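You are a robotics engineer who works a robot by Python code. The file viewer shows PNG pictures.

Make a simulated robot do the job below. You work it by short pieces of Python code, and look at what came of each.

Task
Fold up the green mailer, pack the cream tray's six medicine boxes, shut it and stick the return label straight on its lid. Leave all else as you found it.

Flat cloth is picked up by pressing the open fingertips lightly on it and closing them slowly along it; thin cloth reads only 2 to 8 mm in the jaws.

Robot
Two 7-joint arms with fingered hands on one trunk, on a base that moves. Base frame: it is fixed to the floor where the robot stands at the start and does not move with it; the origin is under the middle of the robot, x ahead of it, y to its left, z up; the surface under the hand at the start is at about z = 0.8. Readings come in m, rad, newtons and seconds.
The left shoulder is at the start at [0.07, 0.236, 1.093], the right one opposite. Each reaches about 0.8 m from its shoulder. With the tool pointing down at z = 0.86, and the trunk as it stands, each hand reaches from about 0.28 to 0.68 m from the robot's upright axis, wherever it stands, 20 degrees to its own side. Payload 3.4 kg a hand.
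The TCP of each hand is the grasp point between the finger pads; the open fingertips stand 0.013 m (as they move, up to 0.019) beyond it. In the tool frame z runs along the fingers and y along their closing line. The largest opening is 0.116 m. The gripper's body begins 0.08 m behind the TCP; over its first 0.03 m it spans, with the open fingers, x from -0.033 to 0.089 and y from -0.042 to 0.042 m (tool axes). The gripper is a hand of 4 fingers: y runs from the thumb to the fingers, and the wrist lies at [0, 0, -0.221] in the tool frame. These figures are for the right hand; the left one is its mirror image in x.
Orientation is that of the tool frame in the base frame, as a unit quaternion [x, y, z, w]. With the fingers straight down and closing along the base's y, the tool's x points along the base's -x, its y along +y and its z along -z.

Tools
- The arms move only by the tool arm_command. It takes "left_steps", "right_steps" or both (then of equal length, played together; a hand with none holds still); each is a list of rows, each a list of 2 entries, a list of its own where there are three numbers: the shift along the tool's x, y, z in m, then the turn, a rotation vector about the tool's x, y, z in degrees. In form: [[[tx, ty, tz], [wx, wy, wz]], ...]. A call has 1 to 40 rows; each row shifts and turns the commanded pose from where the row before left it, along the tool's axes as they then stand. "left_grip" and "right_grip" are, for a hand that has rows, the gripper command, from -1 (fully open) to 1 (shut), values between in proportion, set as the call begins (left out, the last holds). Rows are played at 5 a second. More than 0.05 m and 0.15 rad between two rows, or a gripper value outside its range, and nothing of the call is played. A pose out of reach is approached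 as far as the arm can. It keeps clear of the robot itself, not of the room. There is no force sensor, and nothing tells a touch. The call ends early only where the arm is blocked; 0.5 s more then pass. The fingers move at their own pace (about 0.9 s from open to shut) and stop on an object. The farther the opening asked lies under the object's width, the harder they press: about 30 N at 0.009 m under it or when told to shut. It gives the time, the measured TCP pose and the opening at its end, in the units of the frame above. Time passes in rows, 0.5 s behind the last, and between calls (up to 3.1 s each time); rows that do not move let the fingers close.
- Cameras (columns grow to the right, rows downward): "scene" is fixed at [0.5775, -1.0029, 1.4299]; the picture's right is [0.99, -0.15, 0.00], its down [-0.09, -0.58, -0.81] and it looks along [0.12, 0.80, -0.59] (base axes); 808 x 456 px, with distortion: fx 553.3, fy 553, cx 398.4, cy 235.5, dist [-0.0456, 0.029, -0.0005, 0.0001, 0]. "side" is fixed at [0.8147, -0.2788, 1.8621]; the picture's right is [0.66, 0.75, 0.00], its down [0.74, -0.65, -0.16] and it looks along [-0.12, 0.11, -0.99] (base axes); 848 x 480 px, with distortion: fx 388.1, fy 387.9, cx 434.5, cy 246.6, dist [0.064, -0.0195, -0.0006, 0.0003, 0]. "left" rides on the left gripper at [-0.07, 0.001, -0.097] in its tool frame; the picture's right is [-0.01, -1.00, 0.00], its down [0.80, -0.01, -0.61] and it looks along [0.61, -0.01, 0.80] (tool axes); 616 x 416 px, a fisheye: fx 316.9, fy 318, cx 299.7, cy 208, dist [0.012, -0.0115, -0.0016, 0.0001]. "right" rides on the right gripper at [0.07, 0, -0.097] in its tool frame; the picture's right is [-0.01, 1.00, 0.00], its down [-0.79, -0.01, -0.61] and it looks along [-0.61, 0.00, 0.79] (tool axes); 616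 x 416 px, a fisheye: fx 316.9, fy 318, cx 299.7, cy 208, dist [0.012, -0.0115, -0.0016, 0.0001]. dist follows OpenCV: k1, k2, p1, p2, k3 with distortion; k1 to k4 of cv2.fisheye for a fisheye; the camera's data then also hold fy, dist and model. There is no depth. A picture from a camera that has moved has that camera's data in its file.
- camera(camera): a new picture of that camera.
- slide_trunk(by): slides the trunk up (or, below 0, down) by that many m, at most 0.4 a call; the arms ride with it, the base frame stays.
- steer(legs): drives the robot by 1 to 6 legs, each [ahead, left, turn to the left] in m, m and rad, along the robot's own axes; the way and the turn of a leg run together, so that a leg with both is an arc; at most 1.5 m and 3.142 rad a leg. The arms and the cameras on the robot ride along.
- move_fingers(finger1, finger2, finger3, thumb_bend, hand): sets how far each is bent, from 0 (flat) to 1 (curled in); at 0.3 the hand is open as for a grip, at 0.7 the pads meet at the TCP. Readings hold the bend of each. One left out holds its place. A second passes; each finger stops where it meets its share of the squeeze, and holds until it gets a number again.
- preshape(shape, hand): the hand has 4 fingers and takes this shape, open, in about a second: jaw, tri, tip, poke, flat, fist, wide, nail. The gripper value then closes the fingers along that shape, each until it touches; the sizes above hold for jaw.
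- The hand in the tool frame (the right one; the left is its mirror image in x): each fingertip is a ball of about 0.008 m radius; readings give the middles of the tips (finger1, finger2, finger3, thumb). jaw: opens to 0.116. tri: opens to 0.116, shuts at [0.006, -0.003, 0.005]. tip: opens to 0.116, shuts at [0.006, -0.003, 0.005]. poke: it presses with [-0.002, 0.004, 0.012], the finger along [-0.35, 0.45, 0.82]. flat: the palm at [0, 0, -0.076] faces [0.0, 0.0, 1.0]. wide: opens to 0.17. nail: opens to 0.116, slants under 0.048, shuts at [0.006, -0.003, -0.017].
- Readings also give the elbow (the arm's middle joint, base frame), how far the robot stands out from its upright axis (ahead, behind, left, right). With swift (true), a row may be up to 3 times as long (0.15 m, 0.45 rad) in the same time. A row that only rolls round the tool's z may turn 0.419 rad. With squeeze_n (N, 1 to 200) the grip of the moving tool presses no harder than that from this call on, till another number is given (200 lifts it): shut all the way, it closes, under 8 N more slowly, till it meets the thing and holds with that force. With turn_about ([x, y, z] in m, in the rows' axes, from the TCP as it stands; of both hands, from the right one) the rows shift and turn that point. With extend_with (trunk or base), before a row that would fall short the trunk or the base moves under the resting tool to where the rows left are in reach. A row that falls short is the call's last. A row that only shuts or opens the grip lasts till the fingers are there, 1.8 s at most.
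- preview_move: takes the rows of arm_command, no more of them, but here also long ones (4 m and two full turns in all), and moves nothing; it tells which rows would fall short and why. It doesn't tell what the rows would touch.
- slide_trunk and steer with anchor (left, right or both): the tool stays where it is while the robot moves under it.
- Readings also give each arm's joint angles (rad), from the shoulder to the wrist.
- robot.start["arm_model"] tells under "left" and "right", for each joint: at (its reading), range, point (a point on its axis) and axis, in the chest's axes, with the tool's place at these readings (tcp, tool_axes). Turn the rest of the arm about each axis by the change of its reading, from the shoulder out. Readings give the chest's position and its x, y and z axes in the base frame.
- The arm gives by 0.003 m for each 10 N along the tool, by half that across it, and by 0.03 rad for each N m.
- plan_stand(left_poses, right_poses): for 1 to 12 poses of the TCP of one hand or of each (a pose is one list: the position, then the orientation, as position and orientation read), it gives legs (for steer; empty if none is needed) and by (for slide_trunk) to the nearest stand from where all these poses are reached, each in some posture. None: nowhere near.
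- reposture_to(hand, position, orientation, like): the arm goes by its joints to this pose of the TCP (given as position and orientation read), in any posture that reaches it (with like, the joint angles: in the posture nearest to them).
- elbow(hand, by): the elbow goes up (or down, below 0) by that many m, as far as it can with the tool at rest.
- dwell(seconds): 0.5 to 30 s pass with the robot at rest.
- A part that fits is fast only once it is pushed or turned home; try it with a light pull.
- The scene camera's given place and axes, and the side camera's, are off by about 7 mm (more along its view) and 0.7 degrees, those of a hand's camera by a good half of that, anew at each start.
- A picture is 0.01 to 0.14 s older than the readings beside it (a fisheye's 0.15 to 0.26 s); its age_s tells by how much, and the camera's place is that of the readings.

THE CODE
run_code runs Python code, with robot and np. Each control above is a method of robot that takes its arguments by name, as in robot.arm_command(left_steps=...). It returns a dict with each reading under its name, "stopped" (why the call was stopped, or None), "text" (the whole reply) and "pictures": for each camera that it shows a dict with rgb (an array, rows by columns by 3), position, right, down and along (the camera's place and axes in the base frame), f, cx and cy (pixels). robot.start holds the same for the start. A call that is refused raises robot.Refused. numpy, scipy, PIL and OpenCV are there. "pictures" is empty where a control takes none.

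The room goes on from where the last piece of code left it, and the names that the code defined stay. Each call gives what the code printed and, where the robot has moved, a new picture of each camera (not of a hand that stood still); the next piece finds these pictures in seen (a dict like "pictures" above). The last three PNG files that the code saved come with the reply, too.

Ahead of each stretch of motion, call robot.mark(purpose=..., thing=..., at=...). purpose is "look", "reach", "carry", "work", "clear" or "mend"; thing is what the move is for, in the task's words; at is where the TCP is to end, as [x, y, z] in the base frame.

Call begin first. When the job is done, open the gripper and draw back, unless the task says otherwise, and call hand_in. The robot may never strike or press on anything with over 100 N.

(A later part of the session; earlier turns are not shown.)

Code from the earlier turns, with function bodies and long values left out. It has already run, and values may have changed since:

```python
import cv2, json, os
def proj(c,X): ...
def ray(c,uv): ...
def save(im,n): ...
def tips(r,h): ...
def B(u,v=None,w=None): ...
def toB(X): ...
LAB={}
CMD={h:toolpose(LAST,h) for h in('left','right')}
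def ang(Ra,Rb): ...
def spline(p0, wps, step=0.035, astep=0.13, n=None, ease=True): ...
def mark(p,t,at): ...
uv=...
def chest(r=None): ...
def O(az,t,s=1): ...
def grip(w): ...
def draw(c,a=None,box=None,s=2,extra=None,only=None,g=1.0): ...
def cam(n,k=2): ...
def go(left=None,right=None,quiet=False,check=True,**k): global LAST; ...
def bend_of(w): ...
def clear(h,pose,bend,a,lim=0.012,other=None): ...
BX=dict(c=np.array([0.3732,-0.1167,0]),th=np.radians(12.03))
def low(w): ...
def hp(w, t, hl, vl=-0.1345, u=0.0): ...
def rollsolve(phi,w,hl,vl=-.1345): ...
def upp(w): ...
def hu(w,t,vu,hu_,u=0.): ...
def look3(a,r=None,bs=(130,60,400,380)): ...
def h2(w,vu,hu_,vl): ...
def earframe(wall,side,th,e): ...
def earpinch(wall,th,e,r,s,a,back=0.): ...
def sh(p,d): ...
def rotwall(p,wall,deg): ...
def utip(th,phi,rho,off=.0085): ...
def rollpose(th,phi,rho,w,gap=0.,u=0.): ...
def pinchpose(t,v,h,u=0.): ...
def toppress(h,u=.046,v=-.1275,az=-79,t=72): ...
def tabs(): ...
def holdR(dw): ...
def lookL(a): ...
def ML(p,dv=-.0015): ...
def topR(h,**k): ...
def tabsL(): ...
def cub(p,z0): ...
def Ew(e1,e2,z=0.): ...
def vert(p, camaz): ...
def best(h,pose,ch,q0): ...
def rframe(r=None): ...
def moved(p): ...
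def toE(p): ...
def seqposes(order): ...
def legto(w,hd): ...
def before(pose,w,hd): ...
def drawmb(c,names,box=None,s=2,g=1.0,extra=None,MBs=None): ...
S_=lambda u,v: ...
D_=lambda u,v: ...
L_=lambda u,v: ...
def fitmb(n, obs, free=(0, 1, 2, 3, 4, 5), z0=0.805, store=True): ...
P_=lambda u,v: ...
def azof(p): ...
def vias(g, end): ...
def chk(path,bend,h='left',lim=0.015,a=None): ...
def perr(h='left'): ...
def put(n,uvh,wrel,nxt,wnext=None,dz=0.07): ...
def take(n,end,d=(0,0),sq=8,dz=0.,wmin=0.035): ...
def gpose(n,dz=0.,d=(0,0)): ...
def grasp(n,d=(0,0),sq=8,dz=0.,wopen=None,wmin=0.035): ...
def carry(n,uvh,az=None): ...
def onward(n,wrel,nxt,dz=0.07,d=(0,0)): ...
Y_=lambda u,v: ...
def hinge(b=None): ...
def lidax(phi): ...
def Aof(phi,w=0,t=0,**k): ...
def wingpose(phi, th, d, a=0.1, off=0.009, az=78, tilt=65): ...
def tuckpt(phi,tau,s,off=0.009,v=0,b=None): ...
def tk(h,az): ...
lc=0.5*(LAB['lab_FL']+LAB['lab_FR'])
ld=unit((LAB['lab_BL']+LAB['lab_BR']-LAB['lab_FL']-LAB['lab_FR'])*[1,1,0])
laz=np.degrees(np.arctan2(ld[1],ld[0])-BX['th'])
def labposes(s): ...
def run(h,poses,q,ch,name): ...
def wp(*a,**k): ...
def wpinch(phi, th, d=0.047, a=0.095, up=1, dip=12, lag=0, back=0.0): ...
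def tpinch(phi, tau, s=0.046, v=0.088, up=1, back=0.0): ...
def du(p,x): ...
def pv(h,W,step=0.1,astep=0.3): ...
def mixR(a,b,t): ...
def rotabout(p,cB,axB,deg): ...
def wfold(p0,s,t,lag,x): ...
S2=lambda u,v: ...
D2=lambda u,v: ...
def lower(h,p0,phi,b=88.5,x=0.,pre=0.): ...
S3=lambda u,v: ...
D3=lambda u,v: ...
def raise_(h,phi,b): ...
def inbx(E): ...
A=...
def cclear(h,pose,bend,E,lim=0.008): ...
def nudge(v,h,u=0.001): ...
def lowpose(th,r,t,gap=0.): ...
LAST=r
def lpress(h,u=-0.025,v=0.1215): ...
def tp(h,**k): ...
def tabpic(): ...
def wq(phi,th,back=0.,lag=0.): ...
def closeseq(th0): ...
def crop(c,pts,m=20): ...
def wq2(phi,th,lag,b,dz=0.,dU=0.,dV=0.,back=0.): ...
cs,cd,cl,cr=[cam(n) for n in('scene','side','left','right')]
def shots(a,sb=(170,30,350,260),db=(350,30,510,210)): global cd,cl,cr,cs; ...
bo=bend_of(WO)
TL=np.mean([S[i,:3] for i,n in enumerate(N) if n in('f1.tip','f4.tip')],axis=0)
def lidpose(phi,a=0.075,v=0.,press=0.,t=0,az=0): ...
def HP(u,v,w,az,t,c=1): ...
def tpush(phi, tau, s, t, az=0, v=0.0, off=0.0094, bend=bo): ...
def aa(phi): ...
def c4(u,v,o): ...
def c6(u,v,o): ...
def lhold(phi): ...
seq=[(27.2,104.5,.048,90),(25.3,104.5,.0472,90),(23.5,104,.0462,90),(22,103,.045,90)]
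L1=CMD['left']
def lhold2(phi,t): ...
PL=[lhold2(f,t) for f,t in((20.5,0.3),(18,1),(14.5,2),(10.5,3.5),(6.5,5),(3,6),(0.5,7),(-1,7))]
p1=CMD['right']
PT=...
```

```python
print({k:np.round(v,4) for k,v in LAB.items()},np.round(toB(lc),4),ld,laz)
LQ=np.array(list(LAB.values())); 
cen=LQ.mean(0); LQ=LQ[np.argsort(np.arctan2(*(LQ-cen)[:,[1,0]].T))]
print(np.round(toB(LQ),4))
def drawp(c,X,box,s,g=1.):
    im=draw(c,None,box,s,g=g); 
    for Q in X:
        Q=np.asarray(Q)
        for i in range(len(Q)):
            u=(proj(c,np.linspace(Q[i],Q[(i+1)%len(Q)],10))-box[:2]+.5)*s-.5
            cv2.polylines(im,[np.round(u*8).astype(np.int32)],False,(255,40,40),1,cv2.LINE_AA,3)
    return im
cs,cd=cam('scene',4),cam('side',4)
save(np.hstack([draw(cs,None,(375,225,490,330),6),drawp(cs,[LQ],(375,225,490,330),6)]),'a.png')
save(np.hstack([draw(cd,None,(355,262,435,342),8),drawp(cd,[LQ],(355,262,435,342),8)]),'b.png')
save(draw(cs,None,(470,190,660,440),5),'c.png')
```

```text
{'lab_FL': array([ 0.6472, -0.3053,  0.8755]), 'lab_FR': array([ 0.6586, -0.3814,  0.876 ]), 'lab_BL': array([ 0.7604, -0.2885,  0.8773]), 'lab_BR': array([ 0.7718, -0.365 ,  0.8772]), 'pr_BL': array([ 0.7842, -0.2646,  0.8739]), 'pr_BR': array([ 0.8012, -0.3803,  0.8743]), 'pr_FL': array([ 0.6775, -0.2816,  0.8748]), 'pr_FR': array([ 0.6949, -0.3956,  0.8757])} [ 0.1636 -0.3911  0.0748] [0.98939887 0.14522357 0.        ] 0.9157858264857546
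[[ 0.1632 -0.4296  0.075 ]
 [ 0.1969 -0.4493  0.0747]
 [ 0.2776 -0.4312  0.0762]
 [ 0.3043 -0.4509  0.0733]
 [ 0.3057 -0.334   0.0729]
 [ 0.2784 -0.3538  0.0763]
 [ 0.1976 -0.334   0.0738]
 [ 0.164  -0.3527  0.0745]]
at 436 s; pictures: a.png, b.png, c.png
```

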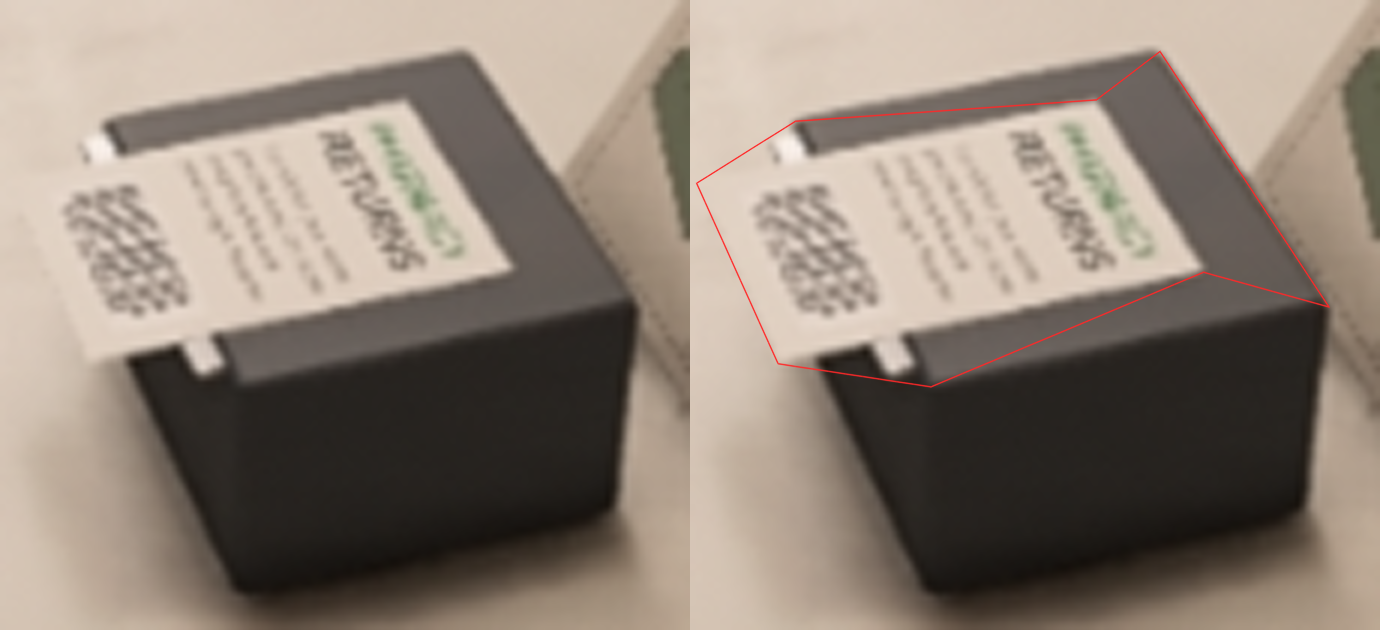

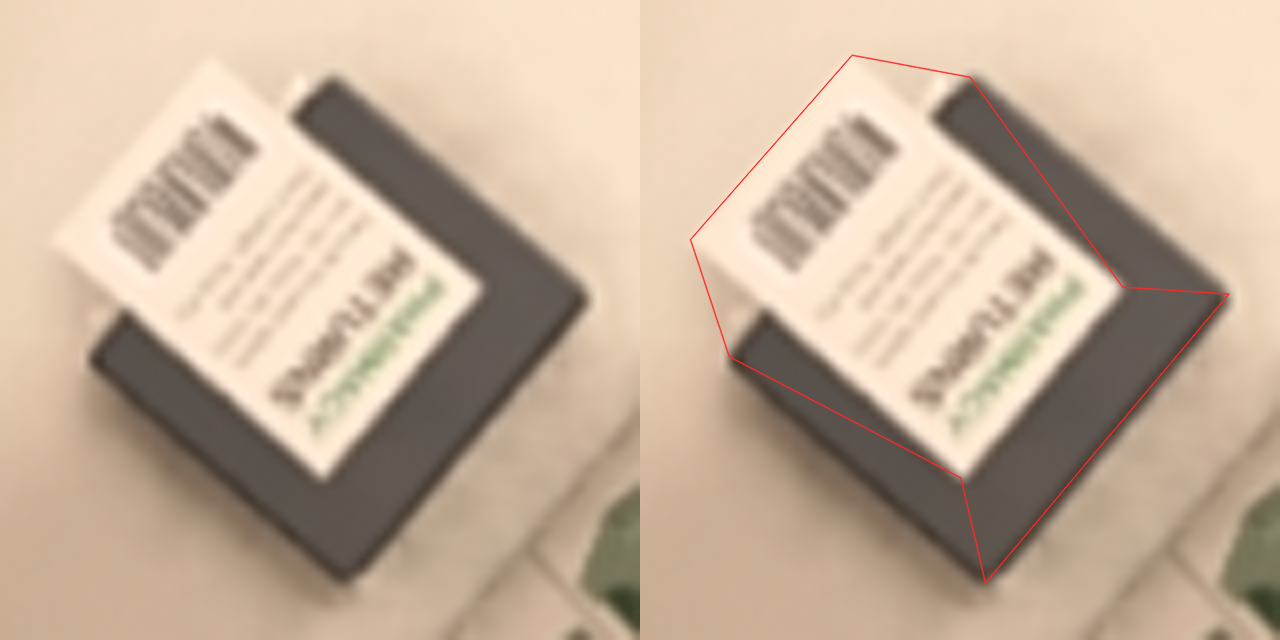

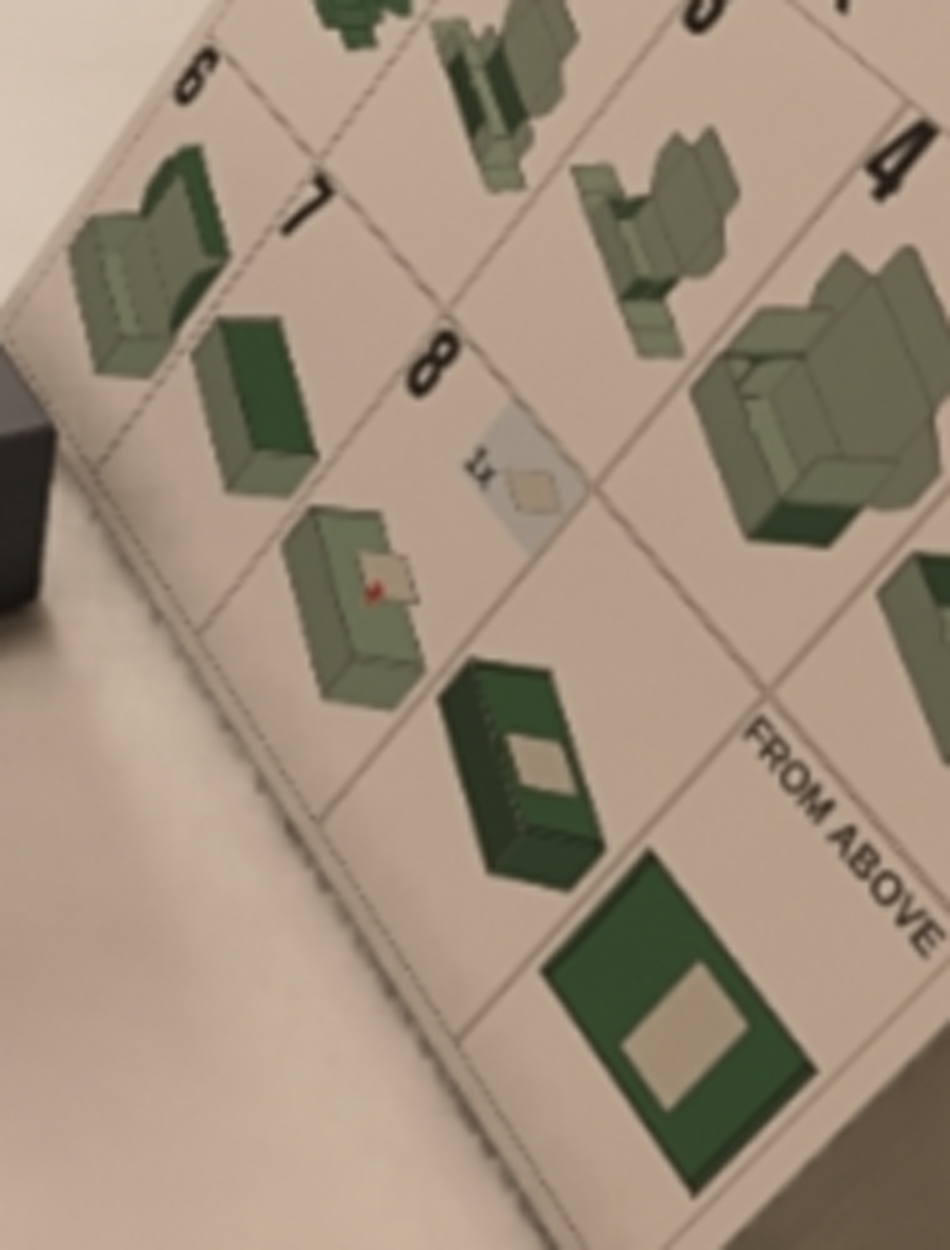

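```python
A.update(lid=180-A['B'],wL=91,wR=91,tuck=92); PHI=0
LQ=np.array([LAB[k] for k in('lab_FL','lab_FR','lab_BR','lab_BL')])
laz=np.degrees(np.arctan2(ld[1],ld[0])-BX['th']); print(laz)
WG=0.024; bg=bend_of(WG)
for s in(1,-1):
    Rg=O(laz,88,s); 
    pre=(lc-ld*0.05+[0,0,0.002],Rg); gp=(lc+ld*0.008,Rg)
    W=[(B(-0.125,-0.10,0.135),mixR(CMD['right'][1],Rg,0.1)),(B(-0.07,-0.22,0.135),mixR(CMD['right'][1],Rg,0.45)),(B(0.03,-0.345,0.105),mixR(CMD['right'][1],Rg,0.9)),pre]
    W2=[gp,(lc+[0,0,.04],O(laz,88,s)),(B(0.03,-0.25,0.16),O(0,80,s)),(B(-0.05,-0.10,0.17),O(0,68,s)),(B(-0.045,-0.018,0.15),O(0,64,s)),(B(-0.035,-0.018,0.13),O(0,64,s)),(B(-0.075,-0.018,0.14),O(0,64,s))]
    q=run('right',[CMD['right']]+W,np.array(LAST['right_joint angles']),chest(),'to s%d'%s)
    q=run('right',[pre]+W2[:1],q,chest(),'grasp'); q=run('right',W2,q,chest(),'place')
    path=spline(CMD['right'],W); chk(path,bg,'right',0.02); print(clear('right',gp,bg,A,0.03))
    pv('right',W+W2)
```

```text
-0.685088213837724
    to s1 right err 0 min margin j4 0.16 q4 1.63-2.35 [ 0.2   1.04 -0.82  1.63 -1.29 -0.65  2.36] elbowE [ 0.08 -0.54] 1.04
    grasp right err 0 min margin j7 0.61 q4 1.39-1.63 [ 0.33  0.86 -0.77  1.39 -1.39 -0.49  2.39] elbowE [ 0.12 -0.51] 1.01
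    place right err 0 min margin j4 0.06 q4 1.39-2.45 [ 0.03  0.14 -1.15  2.2  -0.9  -1.5   0.95] elbowE [ 0.05 -0.33] 0.91
rows 17 forearm clearance 0.187
table~f3.1 21
right 33 every row is in reach
right 
    to s-1 right err 0 min margin j4 0.15 q4 1.63-2.36 [ 0.37  1.1  -1.07  1.63 -1.23 -0.74 -0.73] elbowE [ 0.1  -0.55] 1.06
    grasp right err 0 min margin j4 0.88 q4 1.39-1.63 [ 0.51  0.94 -1.07  1.39 -1.28 -0.61 -0.69] elbowE [ 0.13 -0.52] 1.04
    place right err 0 min margin j4 0.06 q4 1.39-2.45 [ 0.16  0.19 -1.23  2.2  -0.82 -1.59 -2.11] elbowE [ 0.09 -0.34] 0.92
rows 17 forearm clearance 0.189
table~f1.1 21
right 33 every row is in reach
right
at 436 s; pictures: scene, side
```

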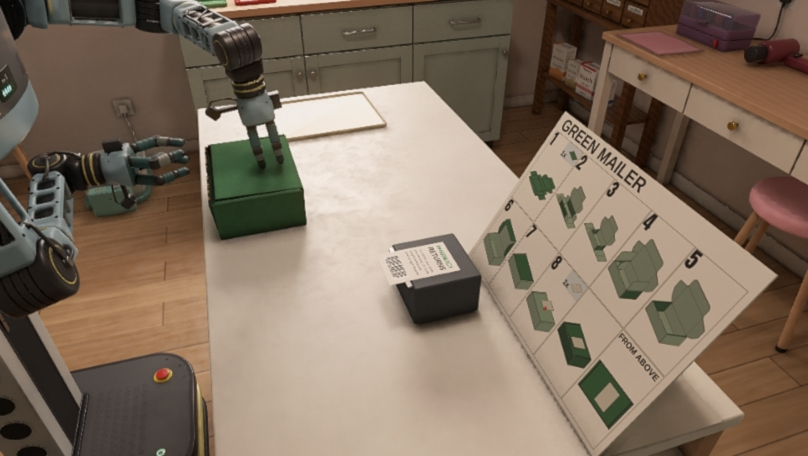

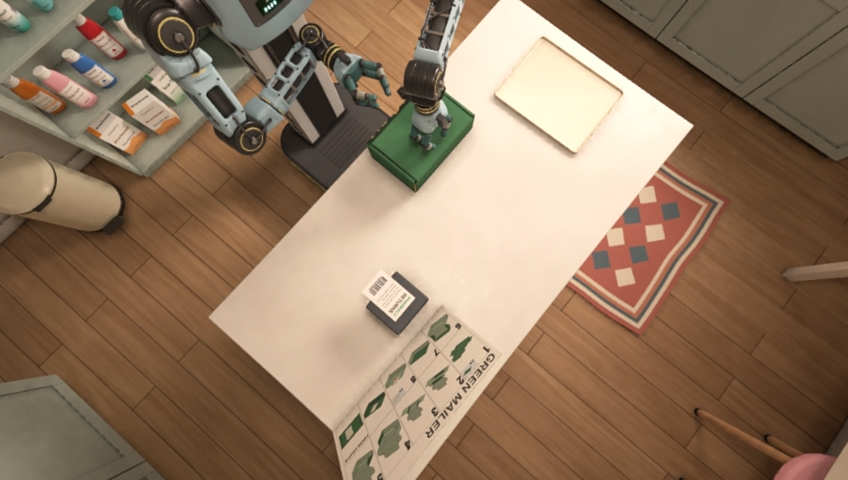

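```python
L2=CMD['left']
PL=[sh(L2,[0,0,-0.0012]),sh(L2,[0,0,-0.0024])]
mark('work','the lid of the green mailer',PL[-1][0])
r=go(left=PL)
print(np.round(toB(tips(LAST,'left')),4))
cs,cr=cam('scene'),cam('right')
save(draw(cs,None,(195,130,315,245),8,g=.8),'a.png'); save(draw(cr,None,(0,0,616,130),2,g=.7),'b.png')
```

```text
left at [0.4691 0.0242 0.8983] box [0.0398 0.0007 0.0973] err mm [0.5 0.3 2.3] deg 0.5 w 0.0299 q [ 1.38  0.33 -1.54  1.5   1.28 -1.48 -0.39]
[[ 0.022  -0.0232  0.0901]
 [ 0.0593 -0.0227  0.0946]
 [ 0.0594  0.0221  0.0945]
 [ 0.0211  0.0236  0.0902]]
at 437 s; pictures: scene, right, side, a.png, b.png
```

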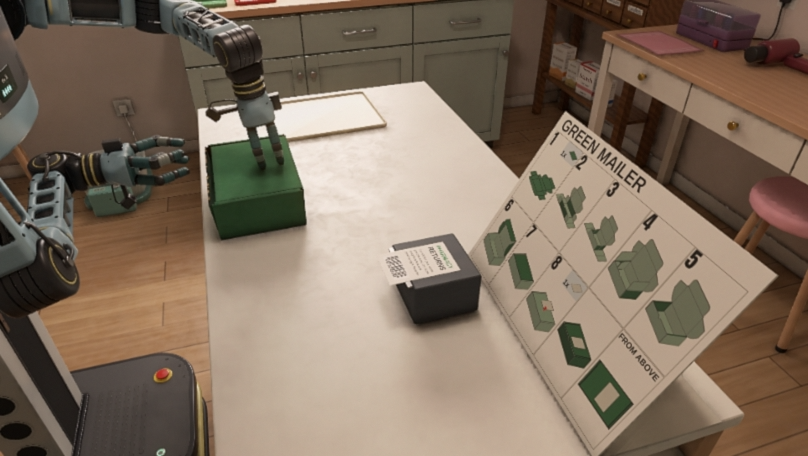

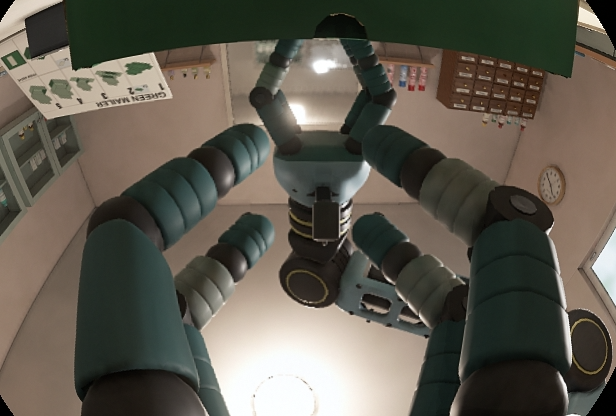

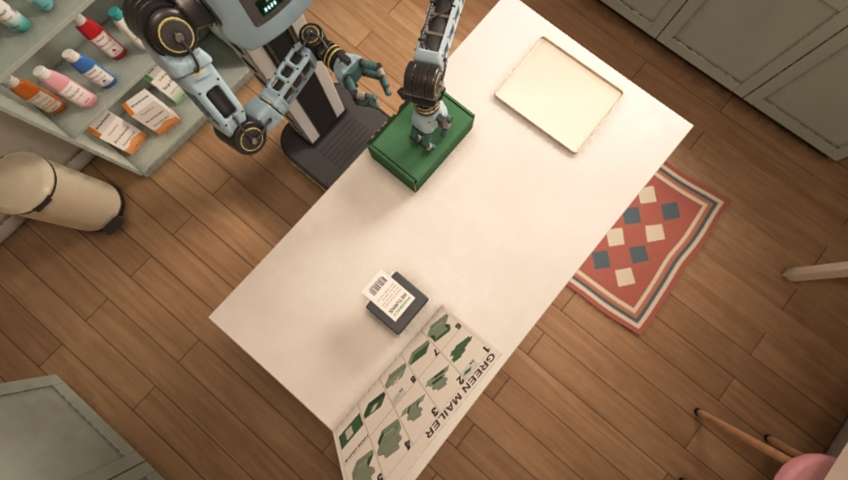

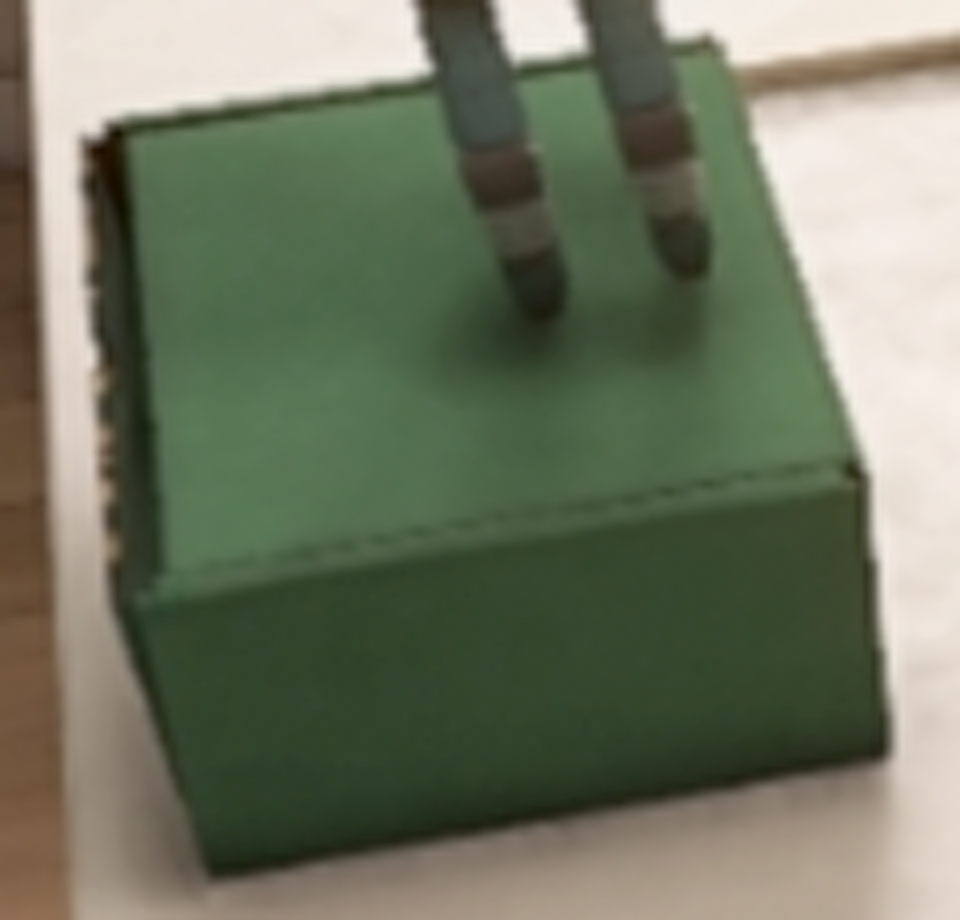

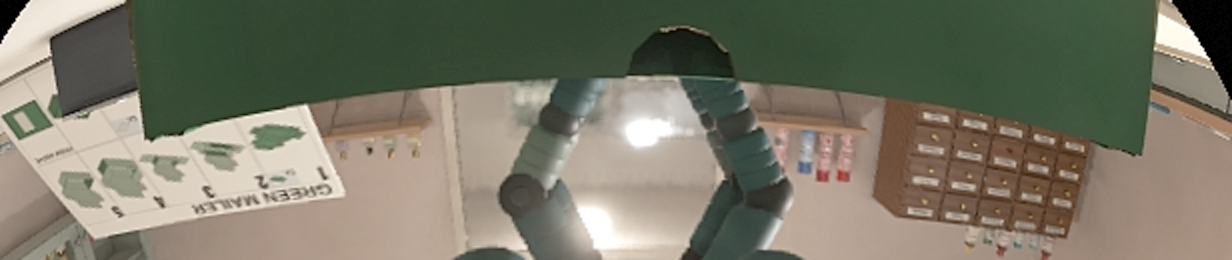

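```python
s=-1; Rg=O(laz,88,s)
pre=(lc-ld*0.038+[0,0,0.001],Rg)
W=[(B(-0.125,-0.10,0.135),mixR(CMD['right'][1],Rg,0.12)),(B(-0.07,-0.22,0.132),mixR(CMD['right'][1],Rg,0.48)),(B(0.03,-0.345,0.102),mixR(CMD['right'][1],Rg,0.9)),pre]
pathR=spline(CMD['right'],W); chk(pathR,bg,'right',0.02)
L3=CMD['left']
pathL=[sh(L3,[0,0,z]) for z in(0.003,0.007,0.012,0.016,0.018)]
mark('reach','the return label',pre[0])
r=go(left=pathL,right=pathR,right_grip=grip(WG))
cs,cd,cl,cr=[cam(n) for n in('scene','side','left','right')]
save(np.hstack([draw(cs,None,(195,130,315,245),6,g=.8),draw(cs,None,(340,215,460,330),6)]),'a.png')
PR=np.array([LAB[k] for k in('pr_FL','pr_FR','pr_BR','pr_BL')])
save(drawp(cr,[LQ,PR],(0,0,616,416),2),'b.png')
```

```text
rows 17 forearm clearance 0.188
left at [0.471  0.024  0.9135] box [0.0417 0.0002 0.1125] err mm [ 2.3 -0.2 -0.5] deg 0.3 w 0.0295 q [ 1.4   0.34 -1.52  1.52  1.3  -1.51 -0.38]
right at [ 0.6148 -0.3463  0.8751] box [ 0.1255 -0.3881  0.0741] err mm [-0.1  2.6 -1.7] deg 0.2 w 0.0224 q [ 0.74  1.12 -1.51  1.6  -1.12 -0.86 -0.66]
at 441 s; pictures: scene, right, left, side, a.png, b.png
```

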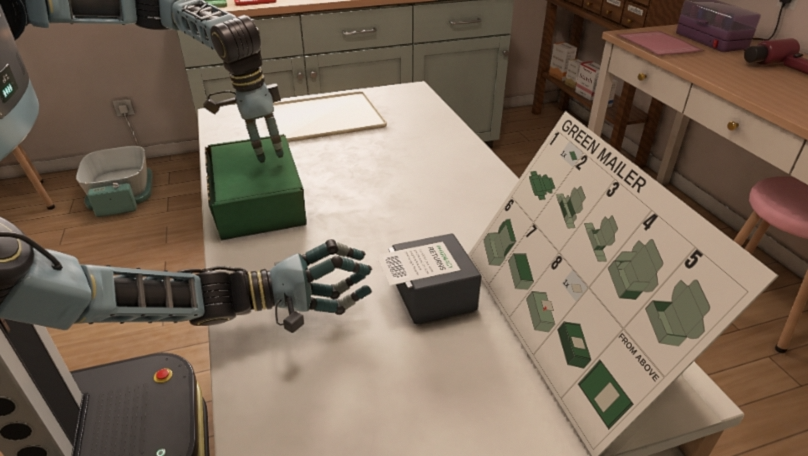

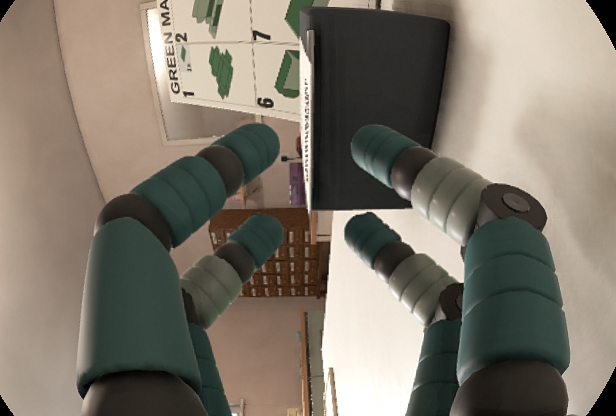

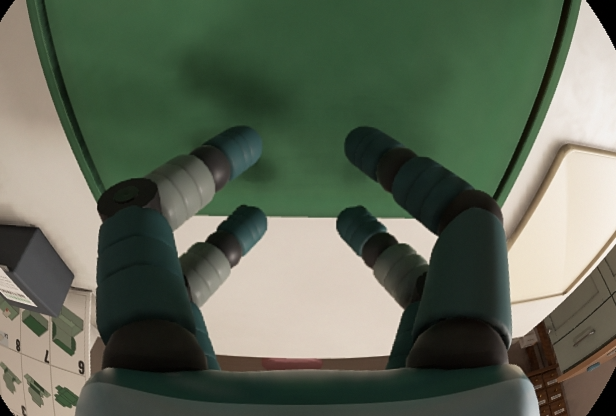

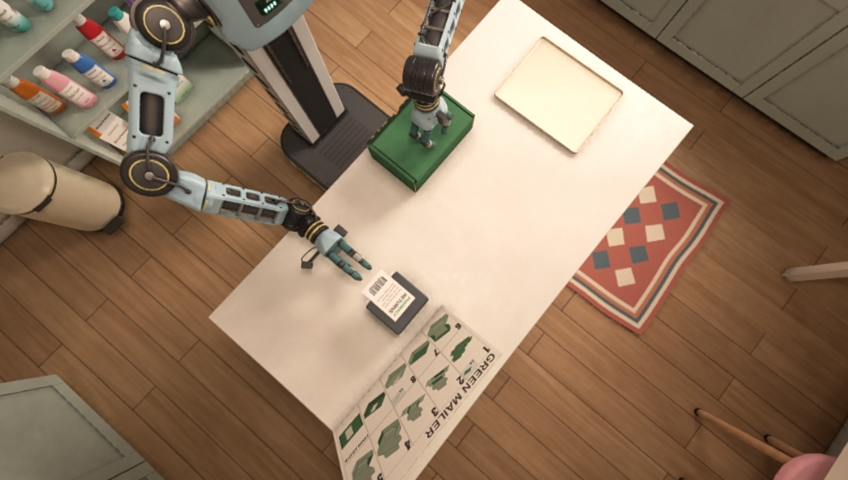

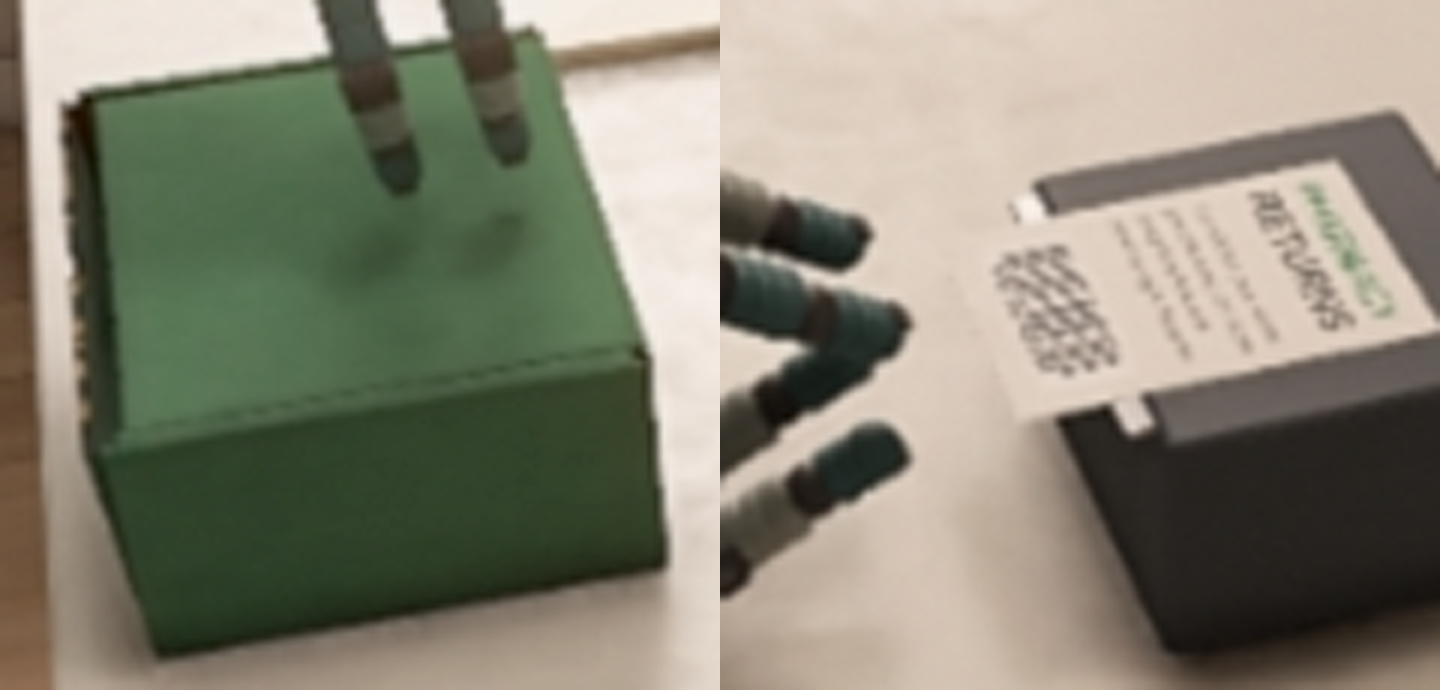

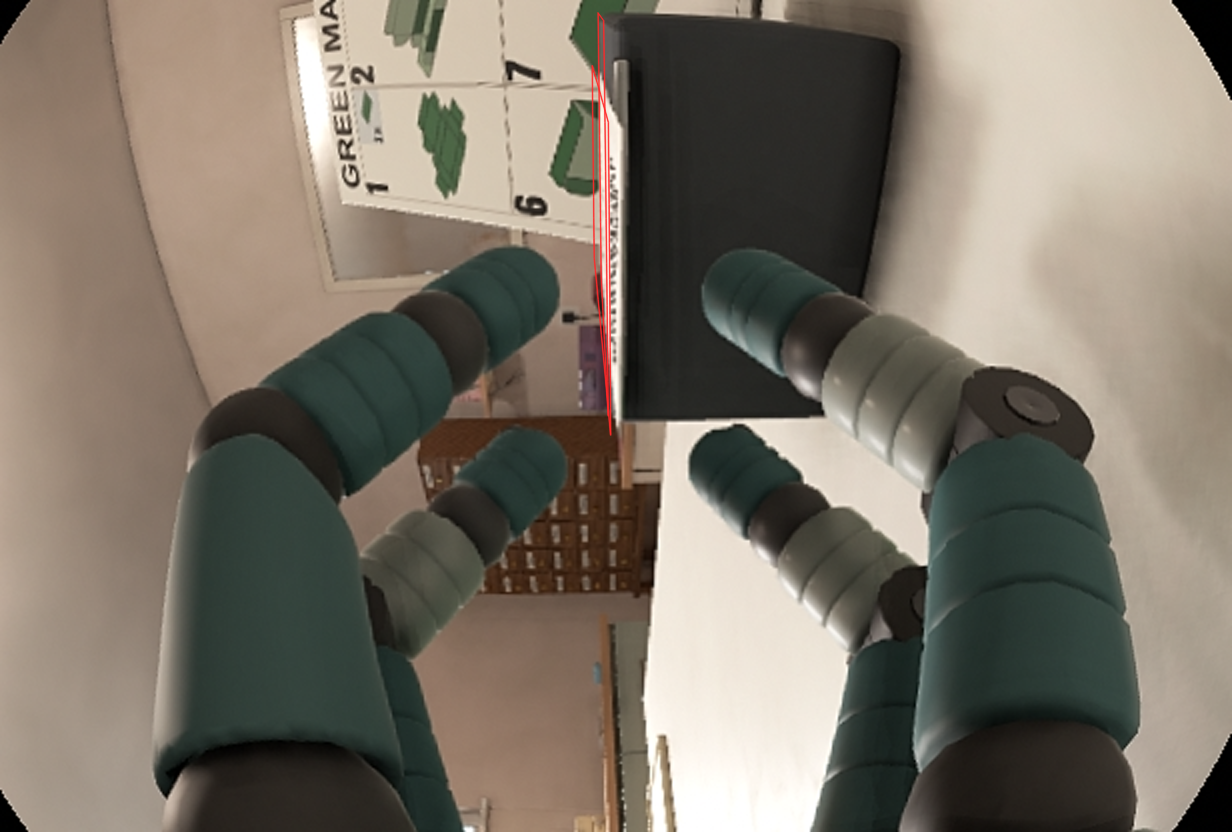

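```python
T=tips(LAST,'right'); print(np.round(toB(T),4)); print(proj(cr,T))
save(draw(cr,None,(230,0,410,280),4,extra=T),'a.png')
save(draw(cd,None,(320,225,435,342),8,extra=T),'b.png')
for px in[(311,64),(310,216)]:
    # point of the label's near edge (u known) along this ray
    v=ray(cr,np.array([px],float))[0]; t=((lc-cr['position'])@ld)/(v@ld); print(px,np.round(toB(cr['position']+t*v),4))
```

```text
[[ 0.1292 -0.4068  0.0535]
 [ 0.1299 -0.3691  0.0543]
 [ 0.1305 -0.3691  0.0945]
 [ 0.1314 -0.4073  0.0928]]
[[373.558382   150.40521021]
 [359.51880147 236.35297251]
 [257.58442039 237.84318105]
 [253.29559842 147.82587371]]
(311, 64) [ 0.1632 -0.4283  0.0722]
(310, 216) [ 0.1641 -0.3532  0.0719]
at 441 s; pictures: a.png, b.png
```

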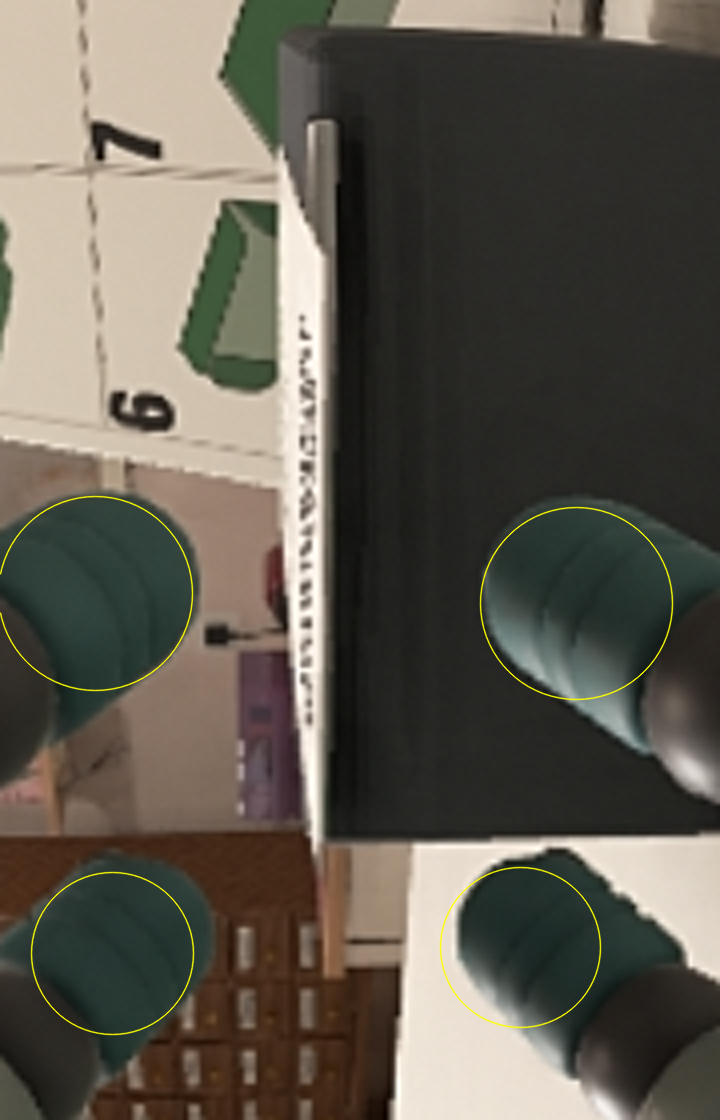

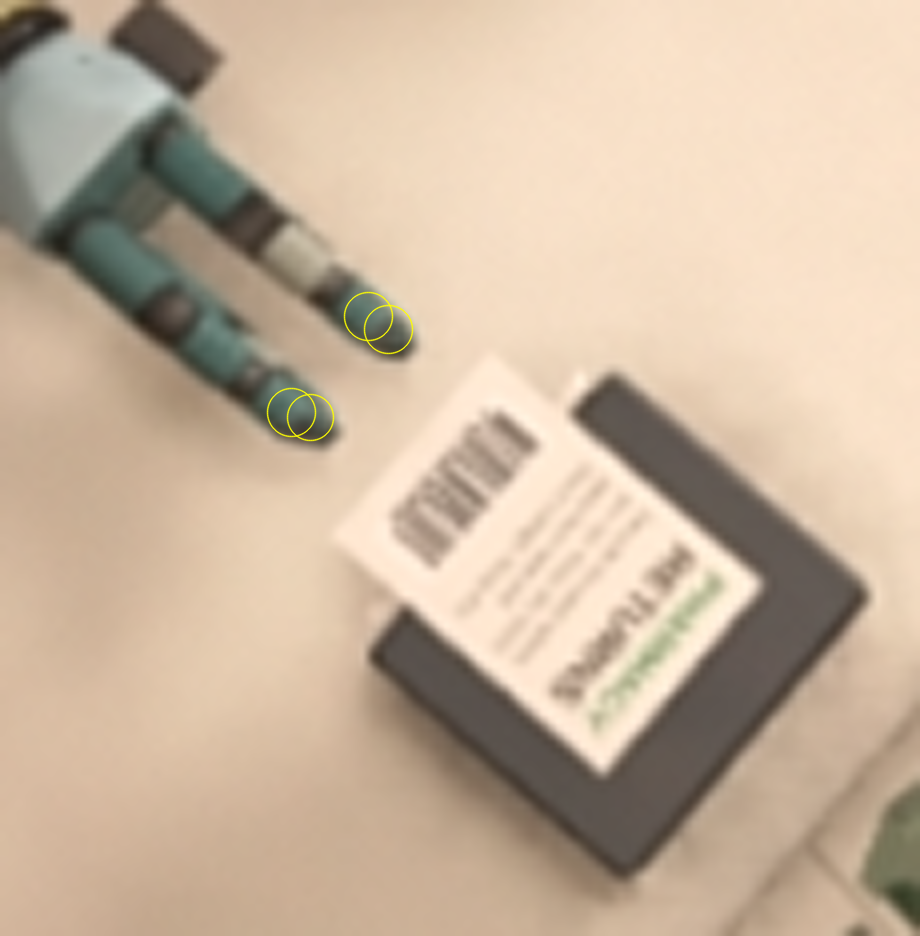

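```python
gp=(B(0.1715,-0.3922,0.0757),Rg)
p0=CMD['right']; pathR=[(p0[0]+(gp[0]-p0[0])*f,Rg) for f in(0.3,0.65,0.9,1)]
mark('reach','the return label',gp[0])
r=go(right=pathR)
print(np.round(toB(tips(r,'right')),4))
r=go(right=[gp],right_grip=1,squeeze_n=14)
print(np.round(toB(tips(r,'right')),4),r['right_fingertips'],r['right_bend'])
cs,cd,cr=[cam(n) for n in('scene','side','right')]
save(np.hstack([draw(cs,None,(350,215,490,330),5),draw(cd,None,(330,235,445,350),5)]),'a.png'); save(draw(cr,None,(200,0,440,300),3),'b.png')
```

```text
right at [ 0.662  -0.3419  0.8753] box [ 0.1728 -0.3911  0.0743] err mm [ 1.3  1.1 -1.4] deg 0.2 w 0.0224 q [ 0.79  1.   -1.48  1.41 -1.14 -0.76 -0.62]
[[ 0.1766 -0.4098  0.0537]
 [ 0.1772 -0.3721  0.0545]
 [ 0.1778 -0.3722  0.0947]
 [ 0.1787 -0.4103  0.093 ]]
right at [ 0.6626 -0.3419  0.876 ] box [ 0.1734 -0.3912  0.075 ] err mm [ 1.9  1.  -0.7] deg 0.2 w 0.0001 q [ 0.79  1.   -1.48  1.41 -1.14 -0.76 -0.62]
[[ 0.1786 -0.4104  0.0689]
 [ 0.1781 -0.3716  0.0686]
 [ 0.1779 -0.3726  0.0801]
 [ 0.1787 -0.4101  0.0795]] [[0.0191, 0.0059, 0.0056], [-0.0197, 0.0063, 0.0047], [-0.0187, -0.0052, 0.0041], [0.0188, -0.0047, 0.0053]] [0.71, 0.71, 0.71, 0.7]
at 444 s; pictures: scene, right, side, a.png, b.png
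```

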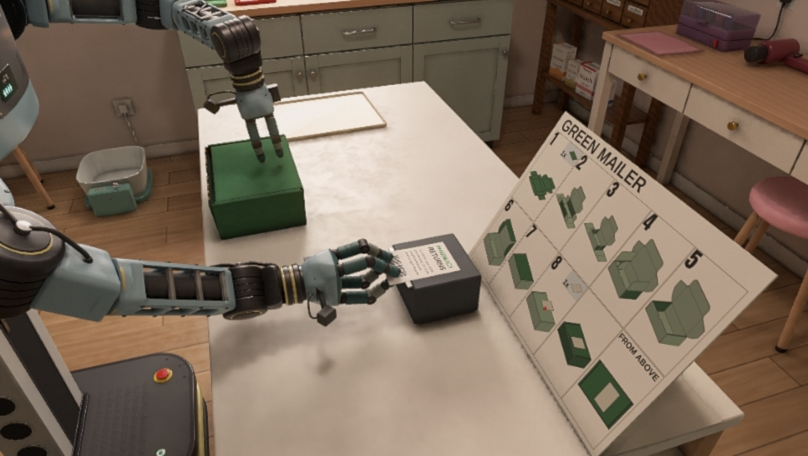

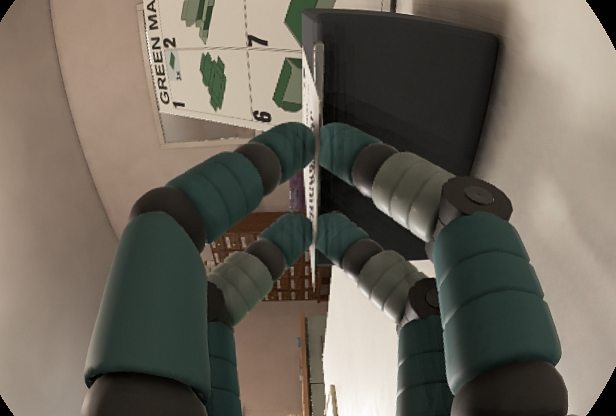

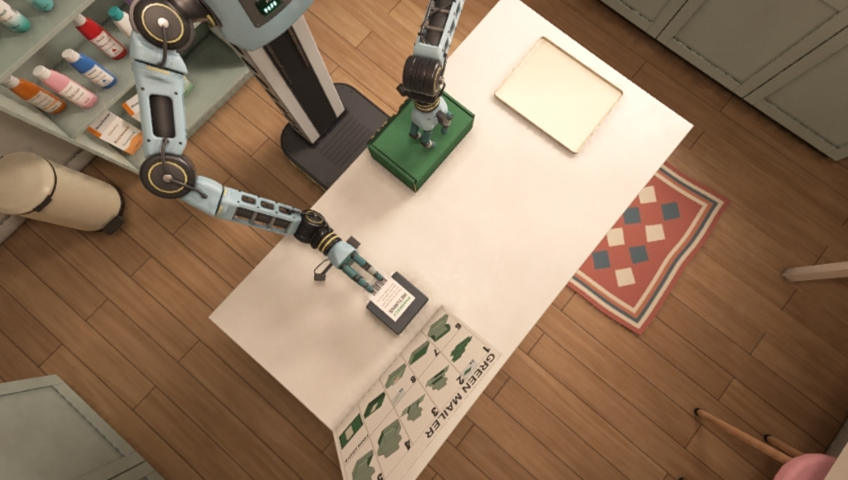

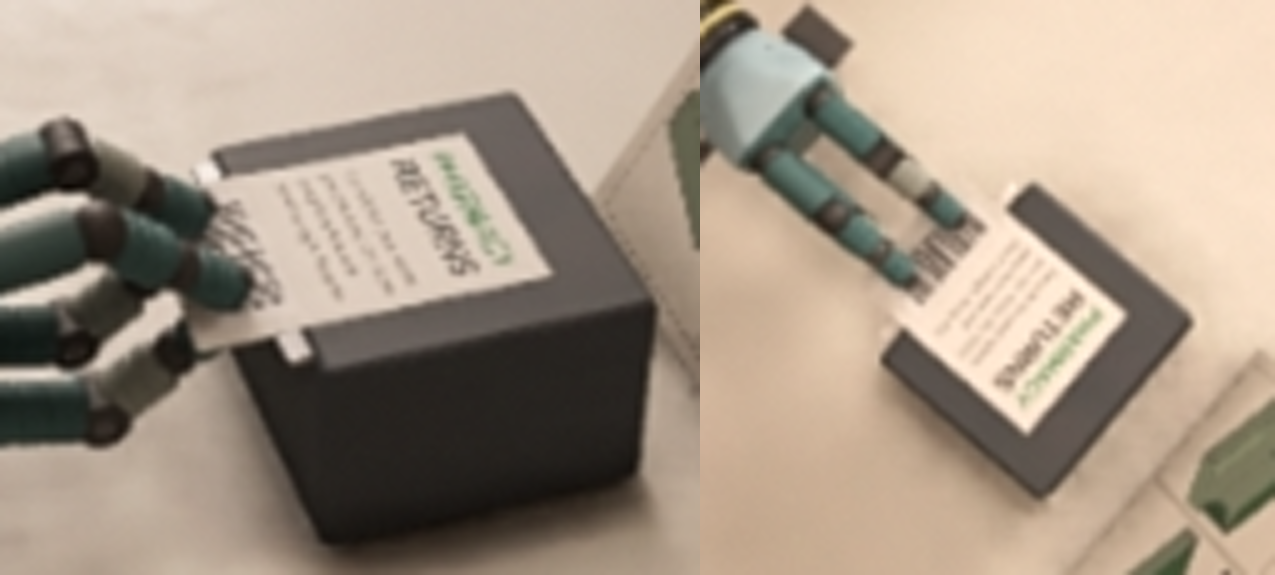

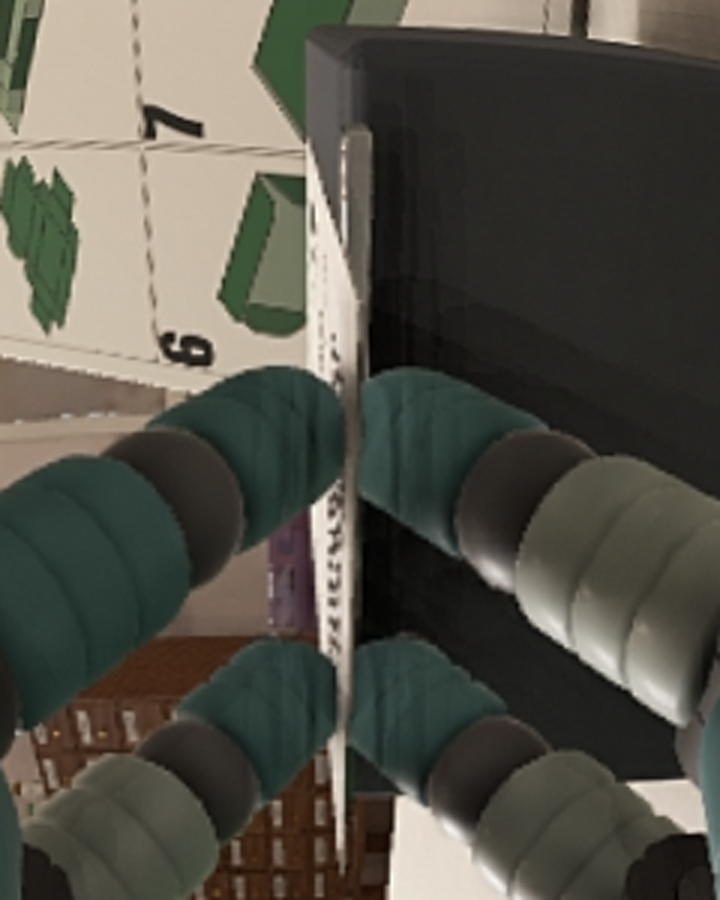

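```python
def LP(u,w,t,v=-0.3922,az=None): return (B(u,v,w),O(laz if az is None else az,t,-1))
pathR=[LP(0.172,0.0805,87),LP(0.1735,0.089,84),LP(0.177,0.100,80),LP(0.181,0.112,76),LP(0.185,0.122,73)]
mark('carry','the return label',pathR[-1][0])
r=go(right=pathR)
cs,cd,cr=[cam(n) for n in('scene','side','right')]
save(np.hstack([draw(cs,None,(350,200,490,315),5),draw(cd,None,(330,235,445,350),5)]),'a.png'); save(draw(cr,None,(160,0,480,300),3),'b.png')
```

```text
right at [ 0.6743 -0.3407  0.9207] box [ 0.1852 -0.3919  0.1197] err mm [ 0.2  0.3 -2.3] deg 0.2 w 0.0001 q [ 1.03  1.14 -1.52  1.63 -0.4  -0.52 -1.24]
at 446 s; pictures: scene, right, side, a.png, b.png
```

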